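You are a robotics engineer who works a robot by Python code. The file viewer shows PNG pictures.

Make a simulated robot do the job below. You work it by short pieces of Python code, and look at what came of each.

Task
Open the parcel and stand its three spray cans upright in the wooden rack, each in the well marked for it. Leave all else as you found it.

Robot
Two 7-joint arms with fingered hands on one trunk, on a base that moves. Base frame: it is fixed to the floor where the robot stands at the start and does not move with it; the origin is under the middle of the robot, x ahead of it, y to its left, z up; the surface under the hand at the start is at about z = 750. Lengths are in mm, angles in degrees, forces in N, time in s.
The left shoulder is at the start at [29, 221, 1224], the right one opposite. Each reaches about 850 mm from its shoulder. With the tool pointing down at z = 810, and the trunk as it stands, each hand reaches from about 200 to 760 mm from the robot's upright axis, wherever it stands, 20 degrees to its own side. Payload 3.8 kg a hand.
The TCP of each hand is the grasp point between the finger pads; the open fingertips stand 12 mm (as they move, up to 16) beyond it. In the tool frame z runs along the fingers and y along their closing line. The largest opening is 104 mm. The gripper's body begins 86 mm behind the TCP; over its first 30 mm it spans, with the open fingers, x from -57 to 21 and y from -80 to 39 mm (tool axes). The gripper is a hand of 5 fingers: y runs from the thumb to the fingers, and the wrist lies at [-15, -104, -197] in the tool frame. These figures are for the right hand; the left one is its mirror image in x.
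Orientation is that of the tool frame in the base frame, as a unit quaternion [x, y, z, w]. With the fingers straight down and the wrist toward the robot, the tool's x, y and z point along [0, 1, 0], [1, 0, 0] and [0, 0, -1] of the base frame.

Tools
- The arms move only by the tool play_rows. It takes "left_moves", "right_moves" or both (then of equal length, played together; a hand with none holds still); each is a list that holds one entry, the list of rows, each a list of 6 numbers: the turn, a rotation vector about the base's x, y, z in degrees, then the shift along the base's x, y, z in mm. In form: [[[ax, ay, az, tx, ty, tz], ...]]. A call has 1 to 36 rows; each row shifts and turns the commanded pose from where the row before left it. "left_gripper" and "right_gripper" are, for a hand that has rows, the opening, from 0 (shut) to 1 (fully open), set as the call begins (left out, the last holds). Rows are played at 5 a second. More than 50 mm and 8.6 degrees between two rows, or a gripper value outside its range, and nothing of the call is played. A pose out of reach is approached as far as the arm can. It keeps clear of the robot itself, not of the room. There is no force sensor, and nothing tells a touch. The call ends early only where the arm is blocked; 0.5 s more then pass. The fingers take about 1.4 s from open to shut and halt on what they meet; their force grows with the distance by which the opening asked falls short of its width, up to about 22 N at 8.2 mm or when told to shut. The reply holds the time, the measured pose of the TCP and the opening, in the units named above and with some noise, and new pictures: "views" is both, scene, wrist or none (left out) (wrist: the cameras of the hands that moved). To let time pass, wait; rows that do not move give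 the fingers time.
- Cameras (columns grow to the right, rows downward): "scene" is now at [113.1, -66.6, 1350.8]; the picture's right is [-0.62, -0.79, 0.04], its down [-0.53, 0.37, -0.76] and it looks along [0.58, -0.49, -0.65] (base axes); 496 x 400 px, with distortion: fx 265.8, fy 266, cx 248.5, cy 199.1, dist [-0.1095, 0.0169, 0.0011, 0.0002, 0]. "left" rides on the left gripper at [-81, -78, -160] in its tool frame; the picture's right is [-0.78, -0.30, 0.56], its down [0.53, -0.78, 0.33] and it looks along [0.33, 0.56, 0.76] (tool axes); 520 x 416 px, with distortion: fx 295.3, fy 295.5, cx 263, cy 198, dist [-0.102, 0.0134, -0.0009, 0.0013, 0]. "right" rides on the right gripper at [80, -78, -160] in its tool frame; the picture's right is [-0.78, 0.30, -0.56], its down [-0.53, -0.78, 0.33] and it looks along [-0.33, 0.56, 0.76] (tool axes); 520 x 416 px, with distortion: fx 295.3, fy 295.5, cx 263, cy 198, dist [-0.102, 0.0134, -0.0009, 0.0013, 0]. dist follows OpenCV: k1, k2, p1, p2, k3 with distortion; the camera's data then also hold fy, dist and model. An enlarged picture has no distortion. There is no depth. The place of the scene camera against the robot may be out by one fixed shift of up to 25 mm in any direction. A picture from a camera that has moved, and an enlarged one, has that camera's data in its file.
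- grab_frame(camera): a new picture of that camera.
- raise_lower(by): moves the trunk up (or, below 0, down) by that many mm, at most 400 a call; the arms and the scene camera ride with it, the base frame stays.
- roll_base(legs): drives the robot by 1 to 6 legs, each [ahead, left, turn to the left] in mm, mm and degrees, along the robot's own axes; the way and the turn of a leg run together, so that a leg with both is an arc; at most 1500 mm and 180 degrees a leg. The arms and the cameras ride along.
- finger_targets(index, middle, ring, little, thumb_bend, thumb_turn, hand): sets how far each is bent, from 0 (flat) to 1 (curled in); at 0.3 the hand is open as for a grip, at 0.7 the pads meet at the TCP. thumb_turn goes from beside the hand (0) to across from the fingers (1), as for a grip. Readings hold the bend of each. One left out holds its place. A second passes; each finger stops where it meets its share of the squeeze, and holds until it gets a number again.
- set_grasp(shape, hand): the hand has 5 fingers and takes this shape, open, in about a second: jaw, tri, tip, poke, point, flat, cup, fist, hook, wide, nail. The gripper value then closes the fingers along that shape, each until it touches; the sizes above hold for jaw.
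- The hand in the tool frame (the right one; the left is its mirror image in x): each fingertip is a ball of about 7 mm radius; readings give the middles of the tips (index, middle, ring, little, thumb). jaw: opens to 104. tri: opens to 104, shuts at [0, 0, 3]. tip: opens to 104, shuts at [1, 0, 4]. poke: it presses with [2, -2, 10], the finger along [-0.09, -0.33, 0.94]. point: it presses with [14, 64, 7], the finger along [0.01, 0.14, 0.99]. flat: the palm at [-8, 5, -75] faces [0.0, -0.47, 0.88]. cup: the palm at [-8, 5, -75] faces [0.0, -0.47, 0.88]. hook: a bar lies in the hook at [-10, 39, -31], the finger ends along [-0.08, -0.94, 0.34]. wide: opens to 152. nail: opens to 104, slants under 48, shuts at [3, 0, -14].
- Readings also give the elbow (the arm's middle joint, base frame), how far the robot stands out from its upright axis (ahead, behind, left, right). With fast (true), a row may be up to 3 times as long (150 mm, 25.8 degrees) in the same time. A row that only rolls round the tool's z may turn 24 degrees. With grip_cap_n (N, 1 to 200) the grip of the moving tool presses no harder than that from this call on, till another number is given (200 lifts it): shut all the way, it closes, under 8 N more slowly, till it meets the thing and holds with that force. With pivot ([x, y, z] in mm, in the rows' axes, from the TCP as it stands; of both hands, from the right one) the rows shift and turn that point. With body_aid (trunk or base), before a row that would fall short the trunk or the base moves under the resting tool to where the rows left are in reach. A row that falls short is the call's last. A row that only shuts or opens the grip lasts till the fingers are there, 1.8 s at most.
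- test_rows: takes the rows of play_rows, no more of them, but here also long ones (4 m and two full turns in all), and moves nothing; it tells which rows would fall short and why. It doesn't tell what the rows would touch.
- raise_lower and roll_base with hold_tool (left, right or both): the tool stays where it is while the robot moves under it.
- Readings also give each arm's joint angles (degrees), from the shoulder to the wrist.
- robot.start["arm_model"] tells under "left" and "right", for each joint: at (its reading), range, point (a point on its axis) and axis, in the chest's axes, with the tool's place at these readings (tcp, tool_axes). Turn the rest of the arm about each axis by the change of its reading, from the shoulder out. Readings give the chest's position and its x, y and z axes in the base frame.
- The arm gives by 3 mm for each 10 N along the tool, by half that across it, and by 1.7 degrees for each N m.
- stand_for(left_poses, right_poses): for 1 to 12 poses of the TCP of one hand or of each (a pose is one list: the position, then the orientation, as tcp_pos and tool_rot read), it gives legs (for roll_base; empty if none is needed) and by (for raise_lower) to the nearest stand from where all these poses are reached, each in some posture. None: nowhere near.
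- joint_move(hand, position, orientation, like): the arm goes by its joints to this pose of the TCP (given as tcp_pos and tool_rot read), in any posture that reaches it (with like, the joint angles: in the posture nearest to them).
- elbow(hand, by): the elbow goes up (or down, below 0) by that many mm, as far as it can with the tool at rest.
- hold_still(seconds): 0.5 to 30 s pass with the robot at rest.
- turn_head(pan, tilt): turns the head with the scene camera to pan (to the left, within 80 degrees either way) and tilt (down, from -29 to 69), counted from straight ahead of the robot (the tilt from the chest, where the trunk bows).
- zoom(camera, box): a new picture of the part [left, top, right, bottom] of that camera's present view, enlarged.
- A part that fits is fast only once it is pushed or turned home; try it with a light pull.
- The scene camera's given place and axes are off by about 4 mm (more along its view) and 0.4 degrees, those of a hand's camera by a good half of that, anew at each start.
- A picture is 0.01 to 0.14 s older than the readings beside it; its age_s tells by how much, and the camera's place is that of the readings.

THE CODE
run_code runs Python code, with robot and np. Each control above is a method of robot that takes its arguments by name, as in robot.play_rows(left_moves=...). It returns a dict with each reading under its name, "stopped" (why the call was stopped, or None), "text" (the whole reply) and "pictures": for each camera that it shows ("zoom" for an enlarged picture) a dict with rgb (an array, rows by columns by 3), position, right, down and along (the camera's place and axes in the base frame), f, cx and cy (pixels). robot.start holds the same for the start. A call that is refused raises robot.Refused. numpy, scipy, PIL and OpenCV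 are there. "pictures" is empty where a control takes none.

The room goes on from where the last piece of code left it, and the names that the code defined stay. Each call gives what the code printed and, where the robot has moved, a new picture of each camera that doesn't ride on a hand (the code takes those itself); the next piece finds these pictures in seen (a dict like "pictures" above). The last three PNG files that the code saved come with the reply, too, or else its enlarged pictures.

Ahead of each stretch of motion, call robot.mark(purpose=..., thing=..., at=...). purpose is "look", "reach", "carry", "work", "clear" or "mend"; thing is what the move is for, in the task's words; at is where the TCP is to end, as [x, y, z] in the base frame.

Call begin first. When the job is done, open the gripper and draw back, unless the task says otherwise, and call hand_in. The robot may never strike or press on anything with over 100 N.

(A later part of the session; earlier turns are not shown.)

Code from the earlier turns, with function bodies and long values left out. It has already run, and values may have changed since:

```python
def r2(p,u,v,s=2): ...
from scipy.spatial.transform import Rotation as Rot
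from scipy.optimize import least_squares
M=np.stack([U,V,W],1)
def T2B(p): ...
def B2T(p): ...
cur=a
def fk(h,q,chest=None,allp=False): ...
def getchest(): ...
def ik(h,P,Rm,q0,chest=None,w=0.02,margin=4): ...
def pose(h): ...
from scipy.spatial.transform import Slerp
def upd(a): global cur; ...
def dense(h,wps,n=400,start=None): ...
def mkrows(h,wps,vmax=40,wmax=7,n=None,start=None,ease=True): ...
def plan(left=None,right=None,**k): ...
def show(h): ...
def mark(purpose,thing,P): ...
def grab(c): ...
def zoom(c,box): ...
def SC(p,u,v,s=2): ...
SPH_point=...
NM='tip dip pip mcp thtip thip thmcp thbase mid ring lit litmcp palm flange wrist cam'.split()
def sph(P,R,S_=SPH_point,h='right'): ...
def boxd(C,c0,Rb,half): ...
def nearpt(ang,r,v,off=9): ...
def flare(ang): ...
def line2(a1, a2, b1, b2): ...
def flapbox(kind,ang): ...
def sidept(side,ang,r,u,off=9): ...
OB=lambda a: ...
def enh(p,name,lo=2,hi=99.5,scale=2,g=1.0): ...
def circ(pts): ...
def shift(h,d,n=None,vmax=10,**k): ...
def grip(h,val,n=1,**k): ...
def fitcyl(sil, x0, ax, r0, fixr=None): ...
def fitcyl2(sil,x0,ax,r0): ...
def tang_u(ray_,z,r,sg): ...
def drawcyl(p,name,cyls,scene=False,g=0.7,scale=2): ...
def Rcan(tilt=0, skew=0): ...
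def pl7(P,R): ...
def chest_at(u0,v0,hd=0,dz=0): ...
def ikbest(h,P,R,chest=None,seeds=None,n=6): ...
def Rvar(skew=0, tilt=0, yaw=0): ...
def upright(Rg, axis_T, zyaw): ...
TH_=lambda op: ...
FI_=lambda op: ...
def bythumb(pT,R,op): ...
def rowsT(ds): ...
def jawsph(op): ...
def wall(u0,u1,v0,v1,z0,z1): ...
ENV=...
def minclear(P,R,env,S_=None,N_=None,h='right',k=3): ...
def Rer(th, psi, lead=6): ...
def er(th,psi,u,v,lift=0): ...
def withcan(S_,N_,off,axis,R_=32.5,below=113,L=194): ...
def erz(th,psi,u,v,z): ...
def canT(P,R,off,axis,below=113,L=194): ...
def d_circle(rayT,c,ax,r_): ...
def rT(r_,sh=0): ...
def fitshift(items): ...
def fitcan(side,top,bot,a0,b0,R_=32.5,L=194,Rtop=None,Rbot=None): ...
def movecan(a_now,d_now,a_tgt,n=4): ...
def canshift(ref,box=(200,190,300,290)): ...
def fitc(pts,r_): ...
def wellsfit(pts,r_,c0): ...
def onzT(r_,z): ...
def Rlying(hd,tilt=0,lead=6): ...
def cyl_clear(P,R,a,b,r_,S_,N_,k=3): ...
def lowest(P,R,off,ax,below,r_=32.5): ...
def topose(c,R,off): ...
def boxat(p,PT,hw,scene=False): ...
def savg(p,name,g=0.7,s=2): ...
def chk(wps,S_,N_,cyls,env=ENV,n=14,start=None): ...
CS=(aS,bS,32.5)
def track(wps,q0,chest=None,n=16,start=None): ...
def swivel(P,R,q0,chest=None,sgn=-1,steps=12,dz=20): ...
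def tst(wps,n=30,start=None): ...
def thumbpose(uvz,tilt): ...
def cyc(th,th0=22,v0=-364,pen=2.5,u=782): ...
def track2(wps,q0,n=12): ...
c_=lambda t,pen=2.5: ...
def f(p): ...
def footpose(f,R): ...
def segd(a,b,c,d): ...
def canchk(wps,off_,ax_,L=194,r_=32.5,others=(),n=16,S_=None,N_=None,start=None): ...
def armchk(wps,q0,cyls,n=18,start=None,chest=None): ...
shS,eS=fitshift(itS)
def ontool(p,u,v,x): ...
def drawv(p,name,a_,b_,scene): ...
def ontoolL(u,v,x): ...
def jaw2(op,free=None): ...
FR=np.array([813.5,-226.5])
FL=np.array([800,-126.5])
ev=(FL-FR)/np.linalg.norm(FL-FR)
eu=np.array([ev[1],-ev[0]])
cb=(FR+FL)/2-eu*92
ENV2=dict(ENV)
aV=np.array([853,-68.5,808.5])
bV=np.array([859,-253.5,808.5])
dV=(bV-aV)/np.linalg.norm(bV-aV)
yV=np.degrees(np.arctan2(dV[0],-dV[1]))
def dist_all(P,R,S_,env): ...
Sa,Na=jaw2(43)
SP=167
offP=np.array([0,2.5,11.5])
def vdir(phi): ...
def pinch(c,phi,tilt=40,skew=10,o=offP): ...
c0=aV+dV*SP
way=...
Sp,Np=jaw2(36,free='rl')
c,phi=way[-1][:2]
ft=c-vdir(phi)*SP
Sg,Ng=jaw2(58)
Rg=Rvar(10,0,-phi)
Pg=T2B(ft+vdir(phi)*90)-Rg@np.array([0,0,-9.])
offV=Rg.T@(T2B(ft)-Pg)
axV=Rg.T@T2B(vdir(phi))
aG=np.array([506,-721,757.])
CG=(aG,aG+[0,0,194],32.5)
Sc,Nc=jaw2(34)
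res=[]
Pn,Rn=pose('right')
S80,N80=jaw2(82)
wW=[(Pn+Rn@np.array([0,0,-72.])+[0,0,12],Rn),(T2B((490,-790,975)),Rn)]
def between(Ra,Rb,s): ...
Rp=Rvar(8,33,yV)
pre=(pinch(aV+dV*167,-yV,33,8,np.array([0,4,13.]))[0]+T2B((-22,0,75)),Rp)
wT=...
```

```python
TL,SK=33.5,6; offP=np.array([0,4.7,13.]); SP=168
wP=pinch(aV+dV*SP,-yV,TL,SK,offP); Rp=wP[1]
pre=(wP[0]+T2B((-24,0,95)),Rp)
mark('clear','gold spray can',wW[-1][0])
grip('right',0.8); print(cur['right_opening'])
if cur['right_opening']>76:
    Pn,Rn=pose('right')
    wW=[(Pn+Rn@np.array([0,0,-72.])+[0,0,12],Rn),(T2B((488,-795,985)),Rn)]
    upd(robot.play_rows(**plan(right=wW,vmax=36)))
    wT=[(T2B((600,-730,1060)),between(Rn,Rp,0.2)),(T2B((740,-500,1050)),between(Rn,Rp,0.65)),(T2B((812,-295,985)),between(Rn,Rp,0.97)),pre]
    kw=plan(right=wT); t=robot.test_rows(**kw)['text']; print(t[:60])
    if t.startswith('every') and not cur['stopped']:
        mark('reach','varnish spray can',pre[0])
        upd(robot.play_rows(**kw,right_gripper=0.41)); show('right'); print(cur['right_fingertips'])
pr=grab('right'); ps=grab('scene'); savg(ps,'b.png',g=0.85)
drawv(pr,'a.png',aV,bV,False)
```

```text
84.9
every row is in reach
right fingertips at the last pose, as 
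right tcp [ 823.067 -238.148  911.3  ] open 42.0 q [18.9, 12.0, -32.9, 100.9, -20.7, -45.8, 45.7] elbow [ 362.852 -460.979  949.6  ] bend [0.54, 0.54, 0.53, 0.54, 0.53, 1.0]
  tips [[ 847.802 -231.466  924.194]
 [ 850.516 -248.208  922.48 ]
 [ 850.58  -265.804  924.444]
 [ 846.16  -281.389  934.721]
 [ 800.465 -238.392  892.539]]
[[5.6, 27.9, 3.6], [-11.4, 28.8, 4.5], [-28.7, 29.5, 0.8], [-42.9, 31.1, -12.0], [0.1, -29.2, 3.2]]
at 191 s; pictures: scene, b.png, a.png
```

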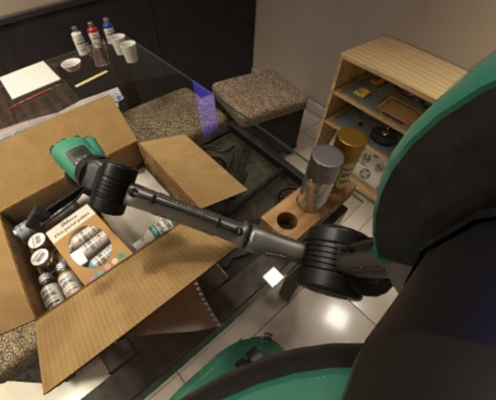

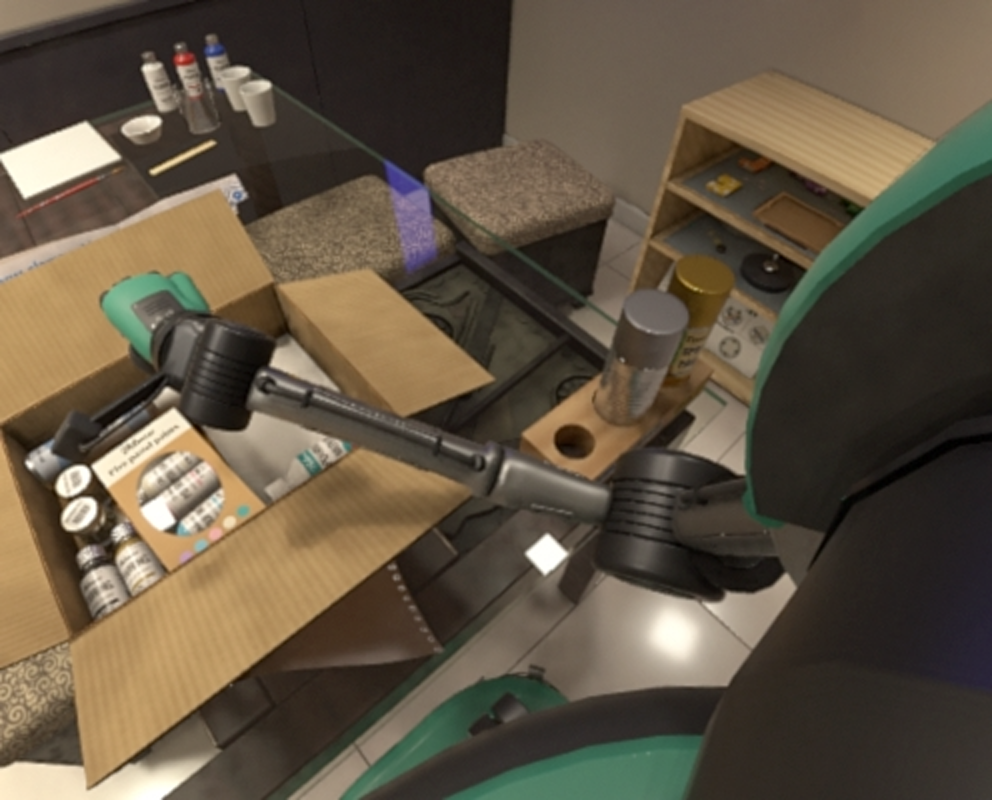

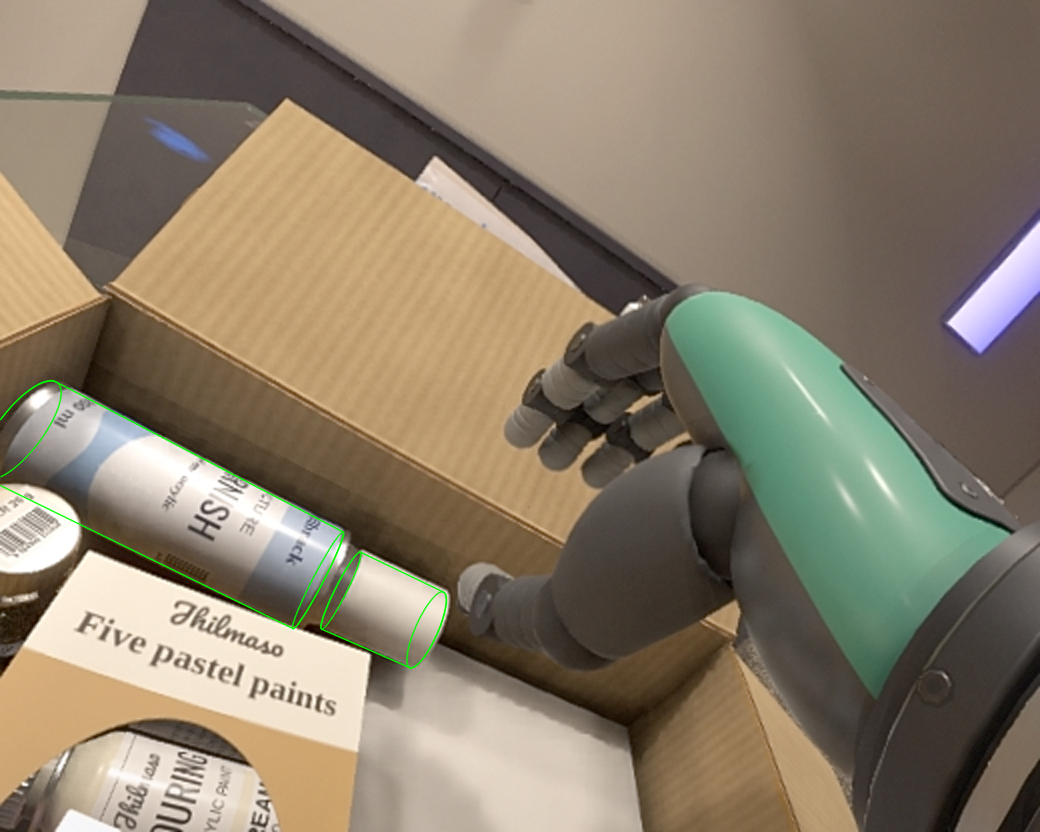

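```python
Pn,Rn=pose('right'); ph=pr
for x in (8,10,13): print(x,'PIP',ontool(pr,577,342,x),'DIP',ontool(pr,535,388,x),'tip',ontool(pr,520,433,5.6),'thIP',ontool(pr,482,600,x-4))
# wall rim and can from the hand camera
for c in [(110,292),(350,430),(550,543),(725,640)]: print('rim',onzT(rT(r2(pr,*c)),865))
print('corner',onzT(rT(r2(pr,370,652)),830),onzT(rT(r2(pr,88,550)),830))
z1=zoom('right',[110,220,260,340]); drawv(z1,'a.png',aV,bV,False)
qs=swivel(Pn,Rn,cur['right_joint angles'],sgn=1,steps=9,dz=25)
def flapclear(wps,q0,n=8,start=None):
    P,R=dense('right',wps,n=n,start=start); q=np.array(q0,float)
    for p,r in zip(P,R):
        q,e1,e2=ik('right',p,r.as_matrix(),q,margin=0.5); pts=fk('right',q,None,True)[2]@M
        seg=pts[3]+np.linspace(0,1,25)[:,None]*(pts[5]-pts[3])
        print(np.round(B2T(p)),np.round(q),'elbow',np.round(pts[3]),'near flap',np.round(boxd(seg,*ENV['near']).min()),'cans',round(segd(pts[3],pts[5],CS[0],CS[1])-32))
flapclear([wP,pinch(np.array([846,-305,811.5]),4,30,4,offP),pinch(np.array([781,-341,808.5]),28,22,0,offP)],qs[5])
```

```text
8 PIP [  8.   55.8 -19.3] DIP [ 8.  43.8  0.4] tip [ 5.6 26.6  4.2] thIP [  4.  -34.8  -7.7]
10 PIP [ 10.   52.  -23.2] DIP [10.  40.4 -4.1] tip [ 5.6 26.6  4.2] thIP [  6.  -35.9 -11.7]
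13 PIP [ 13.   46.5 -29. ] DIP [ 13.   35.3 -10.7] tip [ 5.6 26.6  4.2] thIP [  9.  -37.6 -17.7]
rim [884.707 -69.233]
rim [ 885.649 -181.053]
rim [ 884.25  -285.787]
rim [ 881.299 -396.02 ]
corner [ 815.622 -227.63 ] [ 801.633 -128.207]
[ 27.  22. -44. 101. -20. -50.  60.] [ 392. -504.  976.] 0.0
[ 35.  28. -54. 101. -19. -52.  70.] [ 416. -529. 1000.] 0.0
[ 42.  32. -63. 101. -17. -54.  78.] [ 436. -545. 1025.] 0.0
[ 50.  34. -73. 101. -15. -56.  85.] [ 454. -555. 1050.] 0.0
[ 57.  36. -82. 101. -14. -57.  92.] [ 470. -561. 1075.] 0.0
[ 65.  36. -91. 101. -12. -59.  98.] [ 484. -563. 1100.] 0.0
[ 72.  35. -99. 101. -10. -60. 105.] [ 498. -561. 1125.] 0.0
[  79.   34. -108.  101.   -8.  -60.  111.] [ 510. -555. 1150.] 0.0
[  86.   32. -116.  101.   -6.  -61.  117.] [ 521. -546. 1175.] 0.0
[ 823. -238.  911.] [ 65.  36. -91. 101. -12. -59.  98.] elbow [ 484. -563. 1100.] near flap 143.0 cans 133
[ 842. -234.  848.] [ 60.  30. -92.  87. -19. -53. 105.] elbow [ 486. -534. 1075.] near flap 91.0 cans 126
[ 847. -237.  817.] [ 58.  27. -93.  80. -24. -49. 109.] elbow [ 484. -523. 1063.] near flap 66.0 cans 125
[ 844. -280.  819.] [ 59.  33. -92.  85. -19. -52. 107.] elbow [ 477. -547. 1072.] near flap 74.0 cans 118
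[ 828. -310.  820.] [ 58.  36. -92.  90. -15. -59. 105.] elbow [ 469. -563. 1076.] near flap 77.0 cans 114
[ 809. -321.  820.] [ 57.  36. -91.  93. -10. -68. 104.] elbow [ 467. -561. 1072.] near flap 80.0 cans 113
[ 791. -330.  820.] [ 56.  34. -89.  95.  -7. -78. 104.] elbow [ 467. -556. 1067.] near flap 84.0 cans 111
[ 773. -337.  819.] [ 55.  33. -87.  95.  -4. -86. 105.] elbow [ 468. -548. 1061.] near flap 88.0 cans 111
at 191 s; pictures: a.png
```

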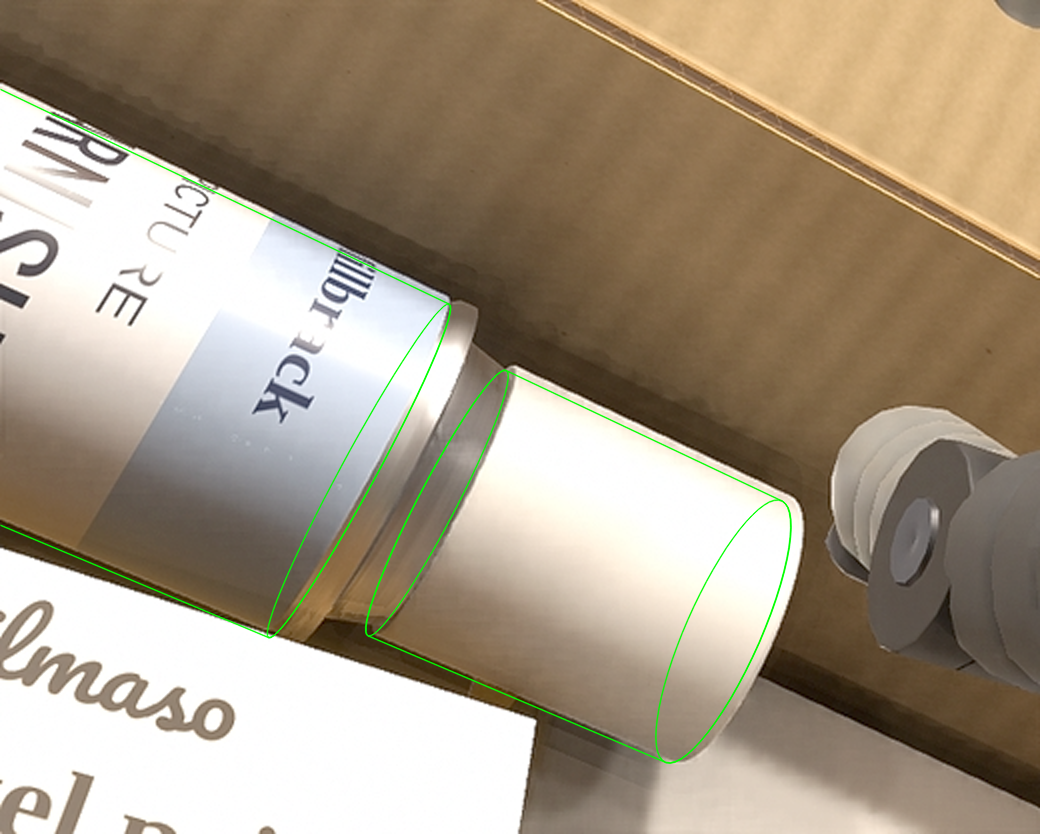

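```python
aV=np.array([854,-69,808.5]); bV=np.array([859.7,-255,808.5]); dV=(bV-aV)/np.linalg.norm(bV-aV)
SP=169; offP=np.array([0,5,13.3])
wP=pinch(aV+dV*SP,-yV,TL,SK,offP)
wm=(wP[0]+T2B((-6,-5,32)),wP[1])
mark('reach','varnish spray can',wP[0])
upd(robot.elbow(hand='right',by=150)); show('right')
if B2T(cur['right_elbow'])[2]>1080:
    upd(robot.play_rows(**plan(right=[wm,wP],vmax=16))); show('right'); print(B2T(pose('right')[0]-wP[0]),cur['right_fingertips'])
pr=grab('right'); z1=zoom('right',[160,150,360,310]); savg(z1,'a.png'); drawv(pr,'b.png',aV,bV,False)
```

```text
right tcp [ 824.19  -239.238  911.3  ] open 42.0 q [65.4, 36.1, -91.2, 100.6, -11.4, -58.7, 99.0] elbow [ 485.269 -563.055 1101.1  ] bend [0.54, 0.54, 0.53, 0.54, 0.53, 1.0]
  tips [[ 848.927 -232.569  924.199]
 [ 851.654 -249.305  922.438]
 [ 851.733 -266.906  924.356]
 [ 847.332 -282.522  934.594]
 [ 801.578 -239.451  892.551]]
right tcp [ 843.973 -238.244  818.9  ] open 42.4 q [58.4, 27.5, -93.5, 81.0, -24.3, -50.3, 110.3] elbow [ 482.761 -524.73  1065.   ] bend [0.54, 0.56, 0.53, 0.54, 0.53, 1.0]
  tips [[ 868.563 -231.603  832.091]
 [ 868.706 -247.768  830.41 ]
 [ 871.324 -265.943  832.289]
 [ 866.781 -281.551  842.477]
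 [ 821.586 -238.432  799.883]]
[-3.784  1.438  2.13 ] [[5.6, 27.9, 3.6], [-10.6, 26.7, 3.1], [-28.7, 29.5, 0.8], [-42.9, 31.1, -12.0], [0.1, -29.2, 3.2]]
at 195 s; pictures: scene, a.png, b.png
```

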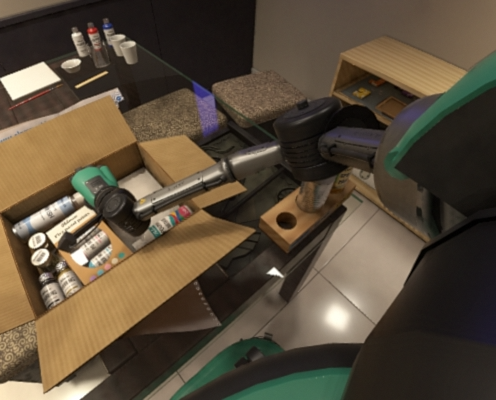

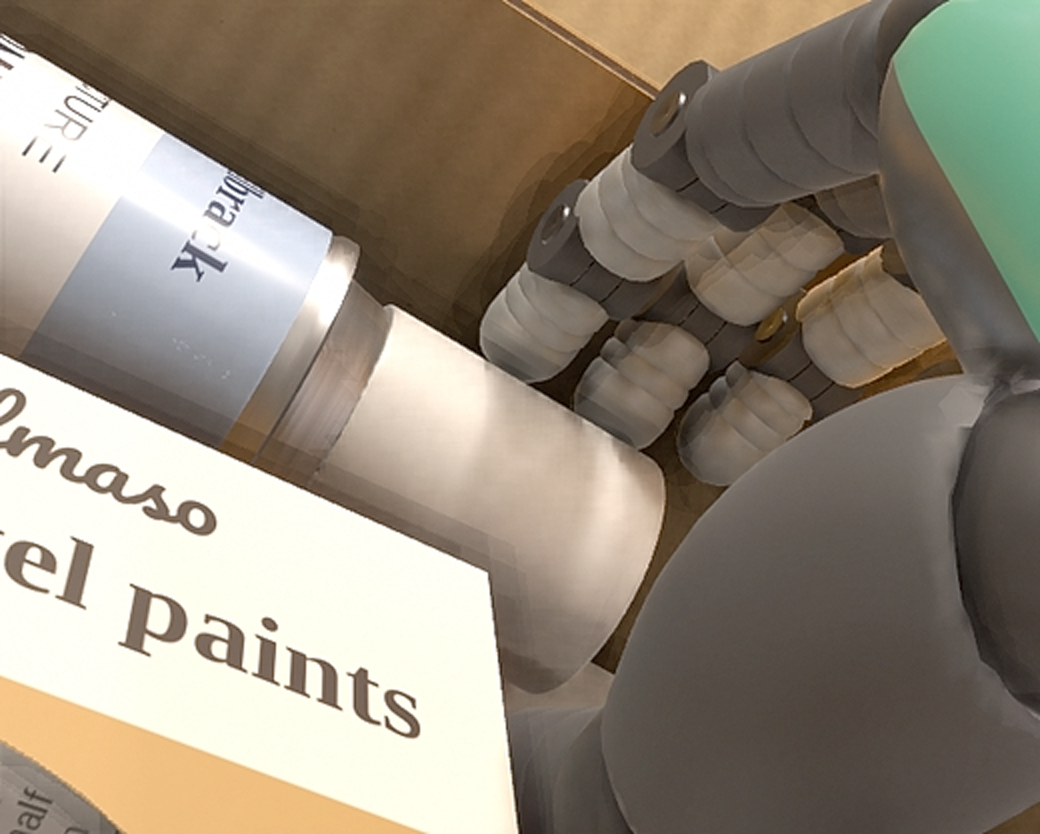

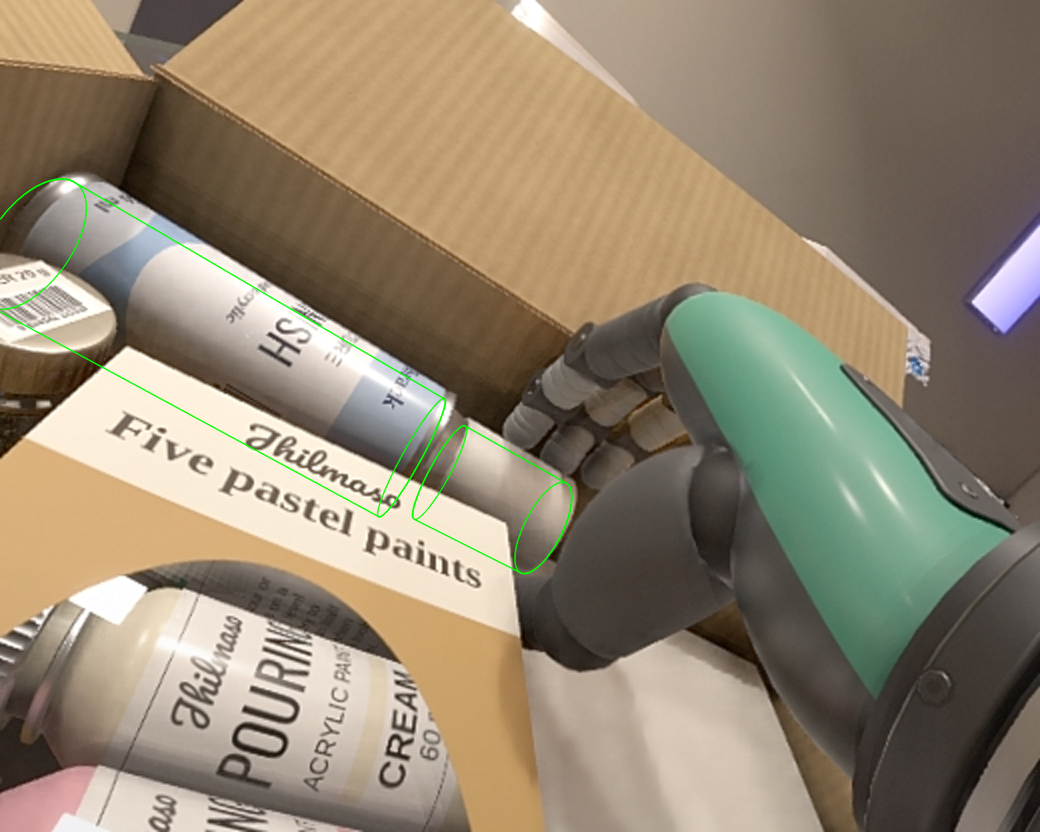

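```python
def jaw2(op,free=None):
    L=[];N=[]
    for n,x,dz in (('i',6,0),('m',-11,1),('r',-28,-3),('l',-43,-16)):
        y=(op+15)/2 if not(free and n in free) else 8
        pip=np.interp(y,[8,28.5,51],[41,55,62]); dip=np.interp(y,[8,28.5,51],[27,42,55])
        for k,p in enumerate([(x,y,4+dz,7),(x,dip,-2+dz,7.5),(x,pip,-21+dz*.8,8.5),(x,(pip+40)/2,-46+dz*.5,9),(x,40,-72+dz*.3,11)]): L.append(p);N.append(n+str(k)+':')
    y=(op+15)/2; s=(y-8)/44
    for k,p in enumerate([(0,-y,3,7.5),(0,-(17+37*s),-14,9),(1,-(24+29*s),-35,9.5),(3,-(33+18*s),-55,13),(7,-(32+12*s),-78,17),(10,-35,-98,17)]): L.append(p);N.append('t%d:'%k)
    L+=[(-40,-5,-100,20),(-35,-35,-125,24),(-10,10,-92,20)];N+=['edge','heel','palm']
    for s_,n in zip(SPH_point[-4:],NM[-4:]): L.append(tuple(s_)); N.append(n)
    return np.array(L,float),N
Sa,Na=jaw2(42)
ENV2['wF']=(np.array([887,-232.5,807.]),np.eye(3),np.array([2,167.5,59.]))
print('now',minclear(*pose('right'),ENV2,Sa,Na,k=5))
IT=np.array([5.6,27.9,3.6]); i0=B2T(wP[0]+wP[1]@IT); print(i0)
def idx(p,yaw): R=Rvar(SK,TL,yV+yaw); return (T2B(p)-R@IT,R)
wRo=[idx(i0+[-5,-0.5,0.3],0.5),idx(i0+[-17,-1.5,1.3],2.5),idx(i0+[-30.5,-3,1.0],5)]
for w in wRo: print(minclear(*w,ENV2,Sa,Na,k=4))
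mark('work','varnish spray can',wRo[-1][0])
upd(robot.play_rows(right_moves=[mkrows('right',wRo,vmax=7,start=wP)])); show('right'); print(B2T(pose('right')[0]-wRo[-1][0]))
pr=grab('right'); z1=zoom('right',[160,150,360,310]); savg(z1,'a.png'); sh_=np.array([-13,0,0]); drawv(pr,'b.png',aV+sh_+[5,0,0],bV+sh_,False)
```

```text
now wF/m2:-3 far/m2:-3 paint/t3:3 floor/t0:7 wN/wrist8
[ 872.47  -232.932  829.672]
wF/m2:-2 far/r2:-2 paint/t3:5 floor/t0:5
wN/wrist5 near/wrist6 floor/t0:6 paint/t3:7
near/wrist1 wN/wrist2 floor/t0:6 paint/t3:10
right tcp [ 818.967 -243.081  817.7  ] open 44.2 q [58.2, 33.2, -95.3, 87.9, -27.5, -47.6, 111.5] elbow [ 473.209 -547.677 1069.9  ] bend [0.53, 0.53, 0.53, 0.54, 0.53, 1.0]
  tips [[ 844.64  -233.728  831.025]
 [ 847.196 -250.677  829.523]
 [ 848.754 -268.181  831.014]
 [ 845.673 -284.146  841.196]
 [ 796.654 -245.296  798.723]]
[ 1.027  1.73  -0.07 ]
at 196 s; pictures: scene, a.png, b.png
```

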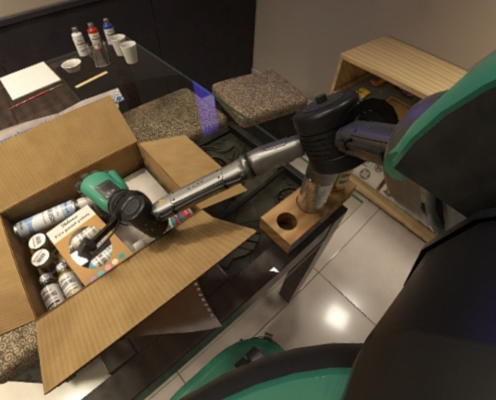

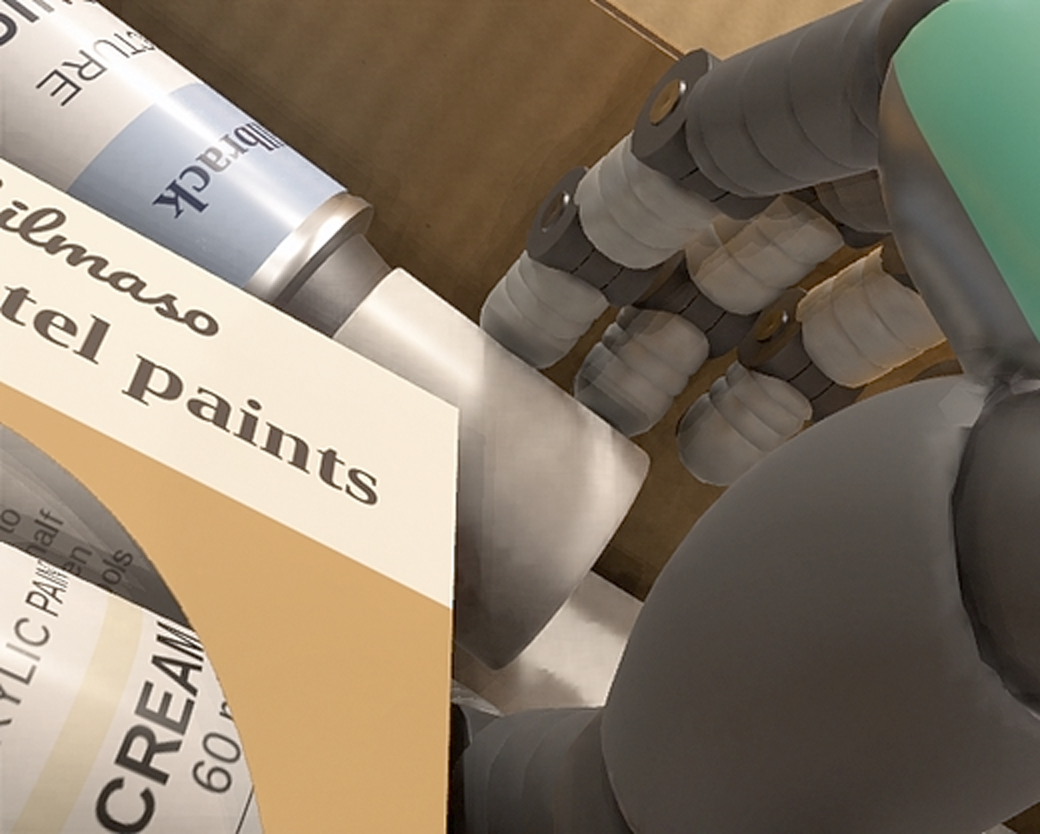

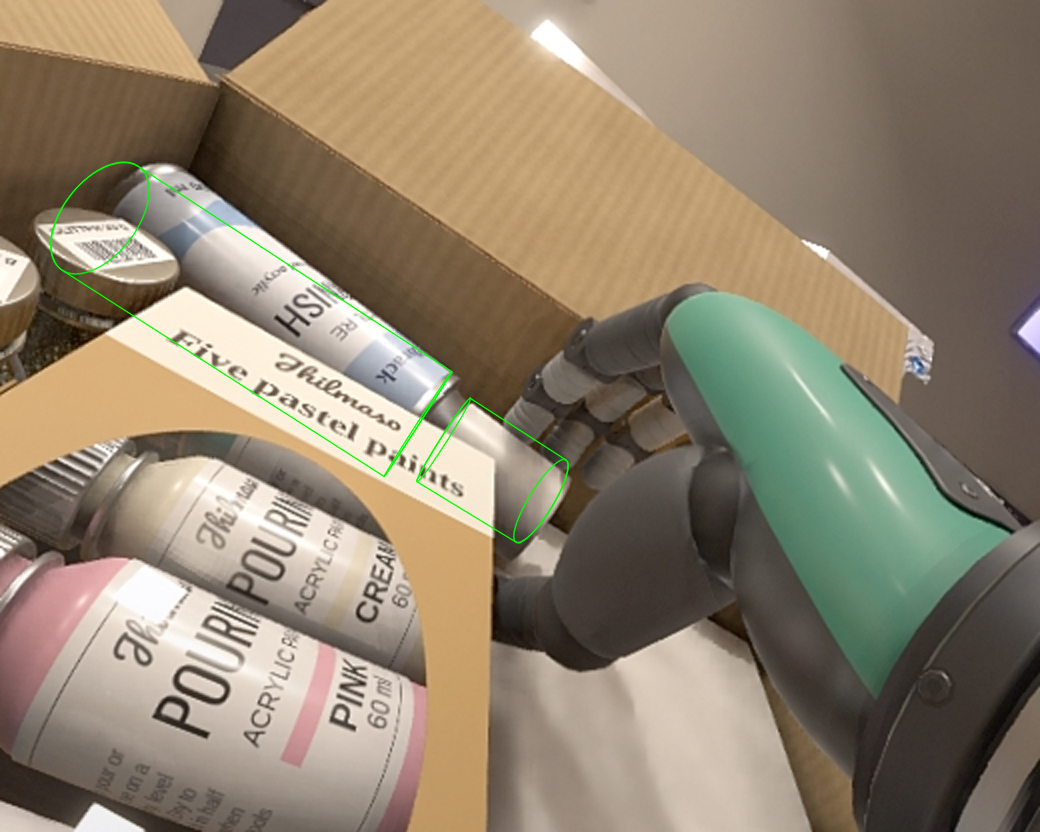

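```python
def fitlying(body,cap,endr,a0,phi0,z=808.5,L=186,foot=()):
    def geo(p): d=vdir(p[2]); return np.array([p[0],p[1],p[3]]),d
    def f(p):
        a_,d_=geo(p); out=[]
        for rs,rr in ((body,22.4),(cap,17.9)):
            for o,e in rs:
                n=np.cross(d_,e); n/=np.linalg.norm(n); out.append(abs((o-a_)@n)-rr)
        out+=[d_circle(r_,a_+d_*L,d_,17.3) for r_ in endr]+[d_circle(r_,a_,d_,21.5) for r_ in foot]+[(p[3]-z)*0.7]
        return np.array(out)
    s=least_squares(f,[a0[0],a0[1],phi0,z],loss='soft_l1'); return s.x,np.round(s.fun,1)
body=[rT(r2(pr,*c)) for c in [(190,172),(320,268)]]+[rT(r2(z1,*c)) for c in [(42,0),(345,193)]]
cap=[rT(r2(z1,*c)) for c in [(402,268),(640,450),(460,648),(490,667)]]
endr=[rT(r2(z1,*c)) for c in [(648,465),(615,535),(560,615),(500,668)]]
p,e=fitlying(body,cap,endr,(861,-70),5); print(p,e)
aV=np.array([p[0],p[1],p[3]]); phV=p[2]; dV=vdir(phV); bV=aV+dV*186; print(bV,aV+dV*169)
drawv(pr,'a.png',aV,bV,False)
print('corner',onzT(rT(r2(pr,494,459)),830),onzT(rT(r2(pr,186,287)),830))
```

```text
[868.284 -74.85   11.09  809.089] [ 0.2  1.4 -4.6 -0.4  0.6  0.5  0.5  0.   0.3 -0.   0.3  0.1  0.4]
[ 832.506 -257.377  809.089] [ 835.776 -240.694  809.089]
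corner [ 813.158 -226.771] [ 800.052 -128.768]
at 196 s; pictures: a.png
```

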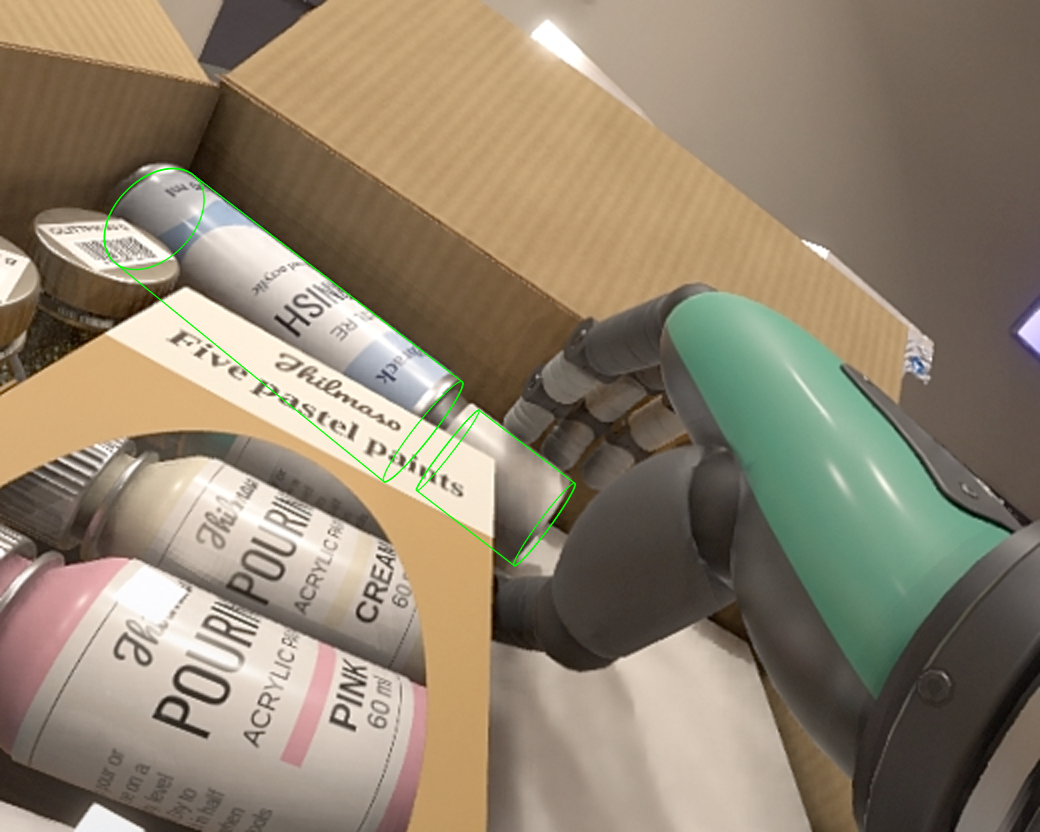

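```python
v2=zoom('scene',[0,185,90,258]); savg(v2,'a.png',g=0.8)
z2=zoom('right',[30,60,190,188]); savg(z2,'b.png',g=0.8)
```

```text
at 196 s; pictures: a.png, b.png
```

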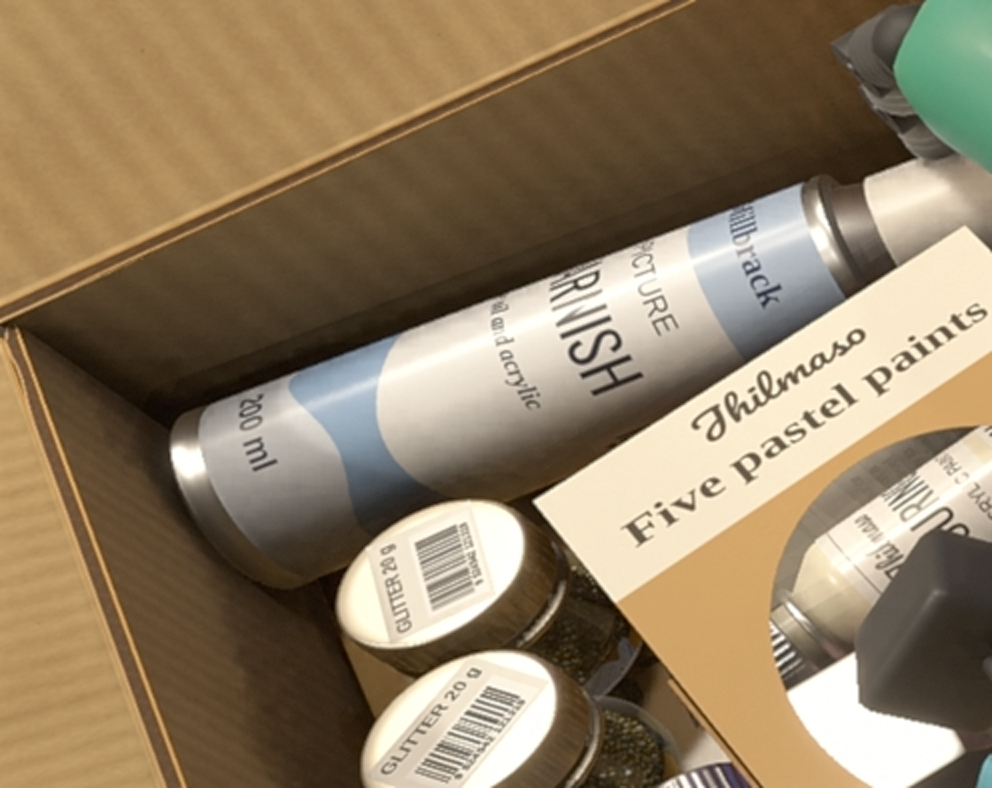

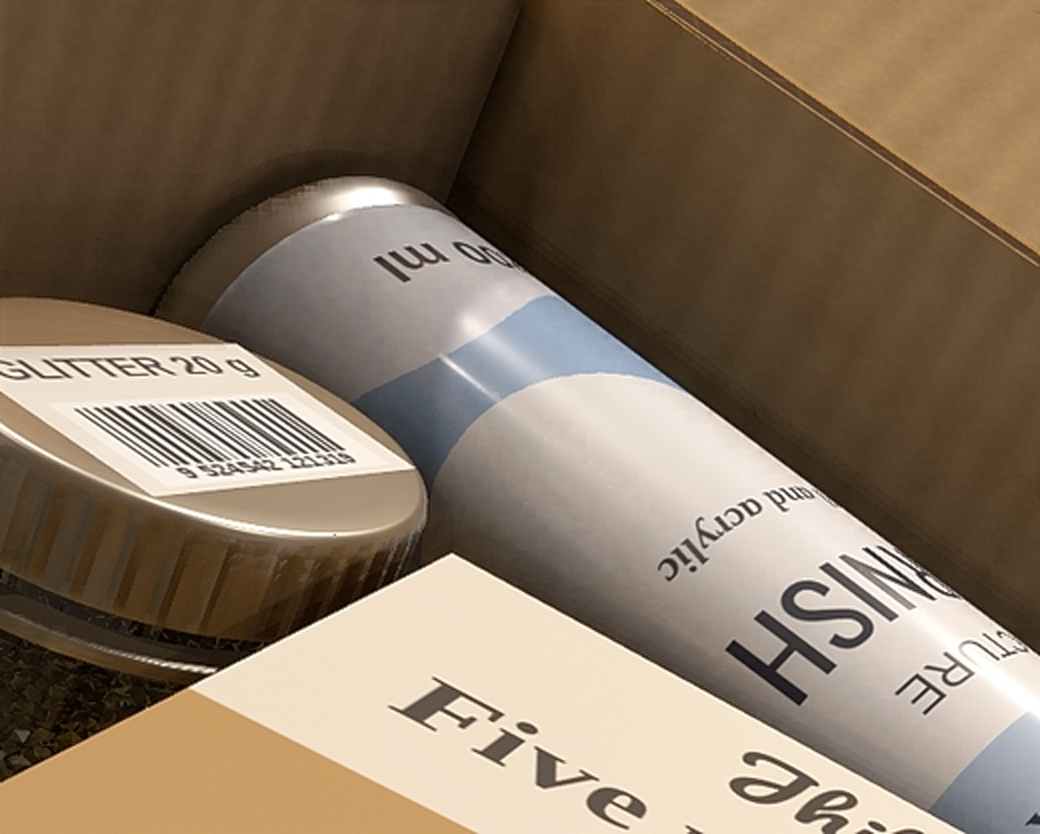

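```python
def fitV(body,cap,endr,foot,a0,d0,L=186):
    d0=np.array(d0,float)/np.linalg.norm(d0); e1=np.cross(d0,[0.3,0.5,0.81]); e1/=np.linalg.norm(e1); e2=np.cross(d0,e1)
    def geo(p): d=d0+p[3]/100*e1+p[4]/100*e2; return np.array(a0)+p[:3],d/np.linalg.norm(d)
    def f(p):
        a_,d_=geo(p); out=[]
        for rs,rr in ((body,22.4),(cap,17.9)):
            for o,e in rs:
                n=np.cross(d_,e); n/=np.linalg.norm(n); out.append(abs((o-a_)@n)-rr)
        return np.array(out+[d_circle(r_,a_+d_*L,d_,17.3) for r_ in endr]+[d_circle(r_,a_+d_*1.0,d_,21.9) for r_ in foot])
    s=least_squares(f,np.zeros(5)+1e-3,loss='soft_l1',f_scale=0.7); return (*geo(s.x),np.round(s.fun,1))
body=[rT(r2(z2,*c)) for c in [(460,217),(690,390),(1035,662)]]+[rT(r2(z1,*c)) for c in [(345,193)]]+[rT(SC(v2,*c),shS) for c in [(205,405),(500,295),(800,183),(320,578)]]
cap=[rT(r2(z1,*c)) for c in [(402,268),(640,450),(460,648),(490,667)]]+[rT(SC(v2,*c),shS) for c in [(866,177),(910,160)]]
foot=[rT(r2(z2,*c)) for c in [(160,305),(230,220),(340,177)]]+[rT(SC(v2,*c),shS) for c in [(170,445),(190,510),(245,572)]]
aF,dF,e=fitV(body,cap,endr,foot,(861,-70,810),vdir(7)); print(aF,dF,e); print(aF+dF*186,aF+dF*169,np.degrees(np.arctan2(-dF[0],-dF[1])),np.degrees(np.arcsin(dF[2])))
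drawv(pr,'a.png',aF,aF+dF*186,False); drawv(v2,'b.png',aF,aF+dF*186,True)
```

```text
[861.766 -72.493 810.966] [-0.176 -0.984  0.002] [ 0.6  0.5 -0.9 -0.5 -0.  -0.1 -0.2  0.6  0.4 -0.   0.2 -0.2  0.1  0.2
 -0.1  0.4  0.6 -0.2 -1.  -0.7 -0.3  1.   1.1  1.1]
[ 829.06  -255.595  811.304] [ 832.05  -238.86   811.273] 10.127286531722838 0.10415992174741762
at 196 s; pictures: a.png, b.png
```

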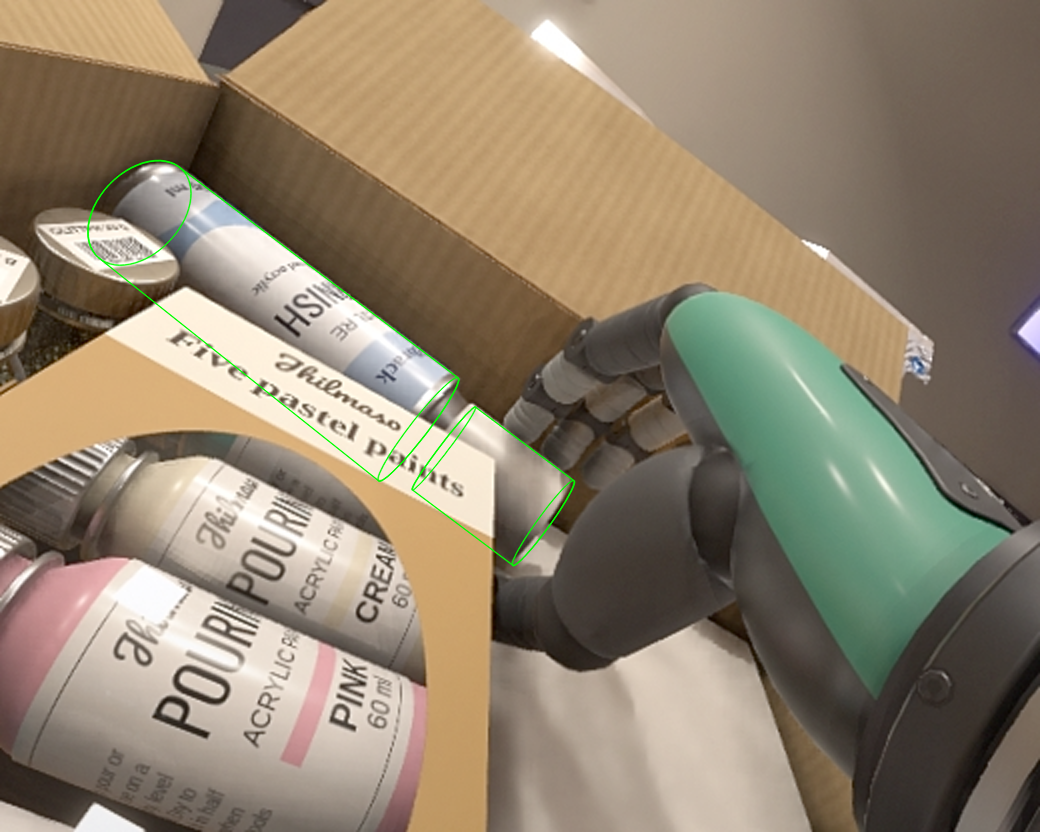

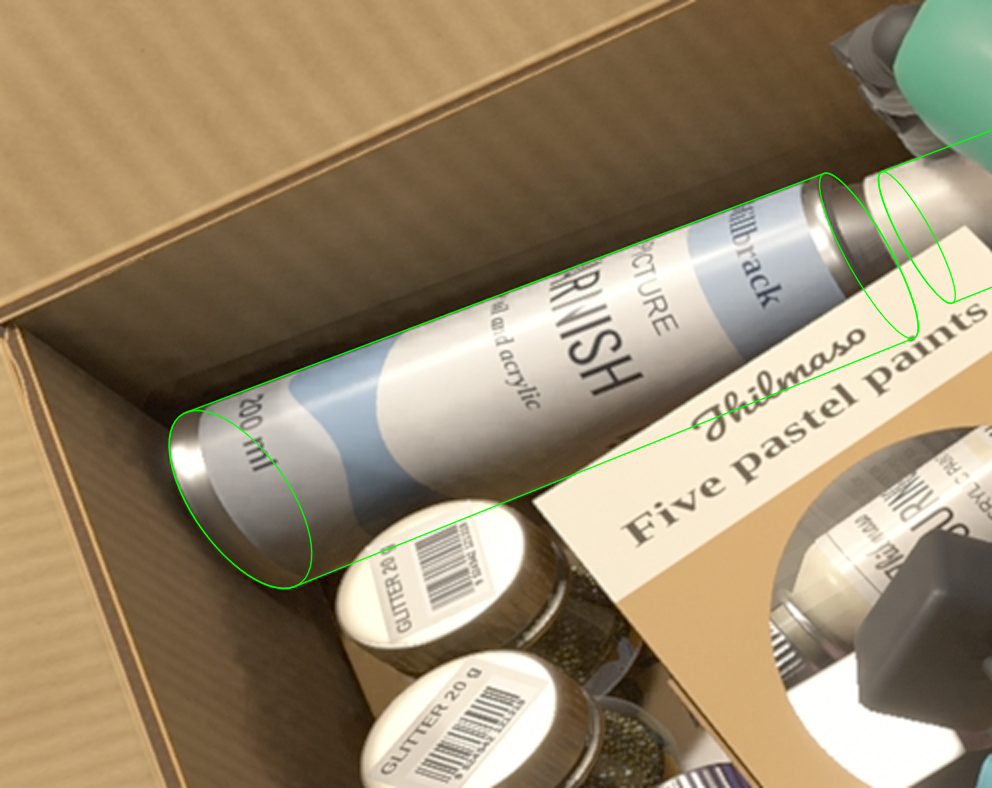

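```python
aV=np.array([861.8,-72,809.8]); phV=10.1; dV=vdir(phV)
cP=np.array([832.2,-241.5,809.8]); SP=(cP-aV)@dV; print(SP)
Rq=Rvar(5,25,3); wQ=(T2B(cP)-Rq@np.array([0,-1.0,3.0]),Rq)
Pc,Rc_=wRo[-1]
wq1=(Pc+T2B((8,0.7,1.5)),between(Rc_,Rq,0.35))
P,R=dense('right',[wq1,wQ],n=7,start=wRo[-1])
for p,r in zip(P,R):
    r=r.as_matrix(); print(np.round(B2T(p),1),minclear(p,r,ENV2,Sa,Na,k=3),'|',cyl_clear(p,r,aV+dV*138,aV+dV*186,18,Sa,Na))
mark('reach','varnish spray can',wQ[0])
upd(robot.play_rows(right_moves=[mkrows('right',[wq1,wQ],vmax=6,wmax=3,start=wRo[-1])])); show('right'); err=B2T(pose('right')[0]-wQ[0]); print(err)
if np.abs(err).max()<3.5:
    grip('right',0.0,grip_cap_n=12); show('right'); print(cur['right_fingertips'])
pr=grab('right'); z1=zoom('right',[160,150,360,310]); savg(z1,'a.png'); drawv(pr,'b.png',aV,aV+dV*186,False)
```

```text
172.0641440979898
[ 817.9 -244.8  817.8] near/wrist1 wN/wrist2 floor/t0:6 | i0:-2 m0:-0 r0:8
[ 822.4 -244.6  818.9] floor/t0:8 near/wrist9 wN/wrist9 | i0:1 m0:3 t0:6
[ 825.7 -244.2  819.3] floor/t0:9 paint/t1:10 wF/r2:11 | i0:3 t0:3 m0:6
[ 827.9 -243.4  818.9] wF/r2:8 far/r2:9 floor/t0:9 | t0:2 i0:4 m0:7
[ 829.8 -242.7  817.7] wF/r2:6 far/r2:7 paint/t2:8 | t0:0 i0:4 m0:7
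[ 831.2 -242.2  815.7] wF/r2:3 far/r2:6 floor/t0:7 | t0:0 i0:4 m0:7
[ 831.9 -241.8  812.9] wF/r2:2 floor/t0:5 far/l2:6 | t0:1 i0:3 m0:7
right tcp [ 832.204 -242.153  814.5  ] open 43.4 q [62.1, 29.5, -94.6, 84.5, -9.1, -48.9, 101.1] elbow [ 489.611 -534.304 1080.   ] bend [0.53, 0.53, 0.53, 0.54, 0.53, 1.0]
  tips [[ 859.26  -234.232  823.405]
 [ 861.283 -251.676  822.126]
 [ 861.767 -269.216  823.894]
 [ 859.127 -284.703  834.905]
 [ 807.139 -243.001  799.205]]
[ 0.347 -0.374  1.569]
right tcp [ 831.454 -240.615  812.1  ] open 34.5 q [62.0, 29.4, -94.7, 84.3, -8.8, -48.8, 100.9] elbow [ 489.252 -531.463 1082.8  ] bend [0.54, 0.56, 0.59, 0.59, 0.58, 1.0]
  tips [[ 856.998 -232.988  820.186]
 [ 857.663 -249.697  819.476]
 [ 853.226 -266.663  818.599]
 [ 852.261 -283.144  828.916]
 [ 812.351 -242.06   801.119]]
[[5.9, 26.9, 4.2], [-10.8, 26.4, 3.2], [-27.3, 21.2, 0.2], [-42.7, 23.9, -11.4], [-0.6, -22.0, 1.8]]
at 199 s; pictures: scene, a.png, b.png
```

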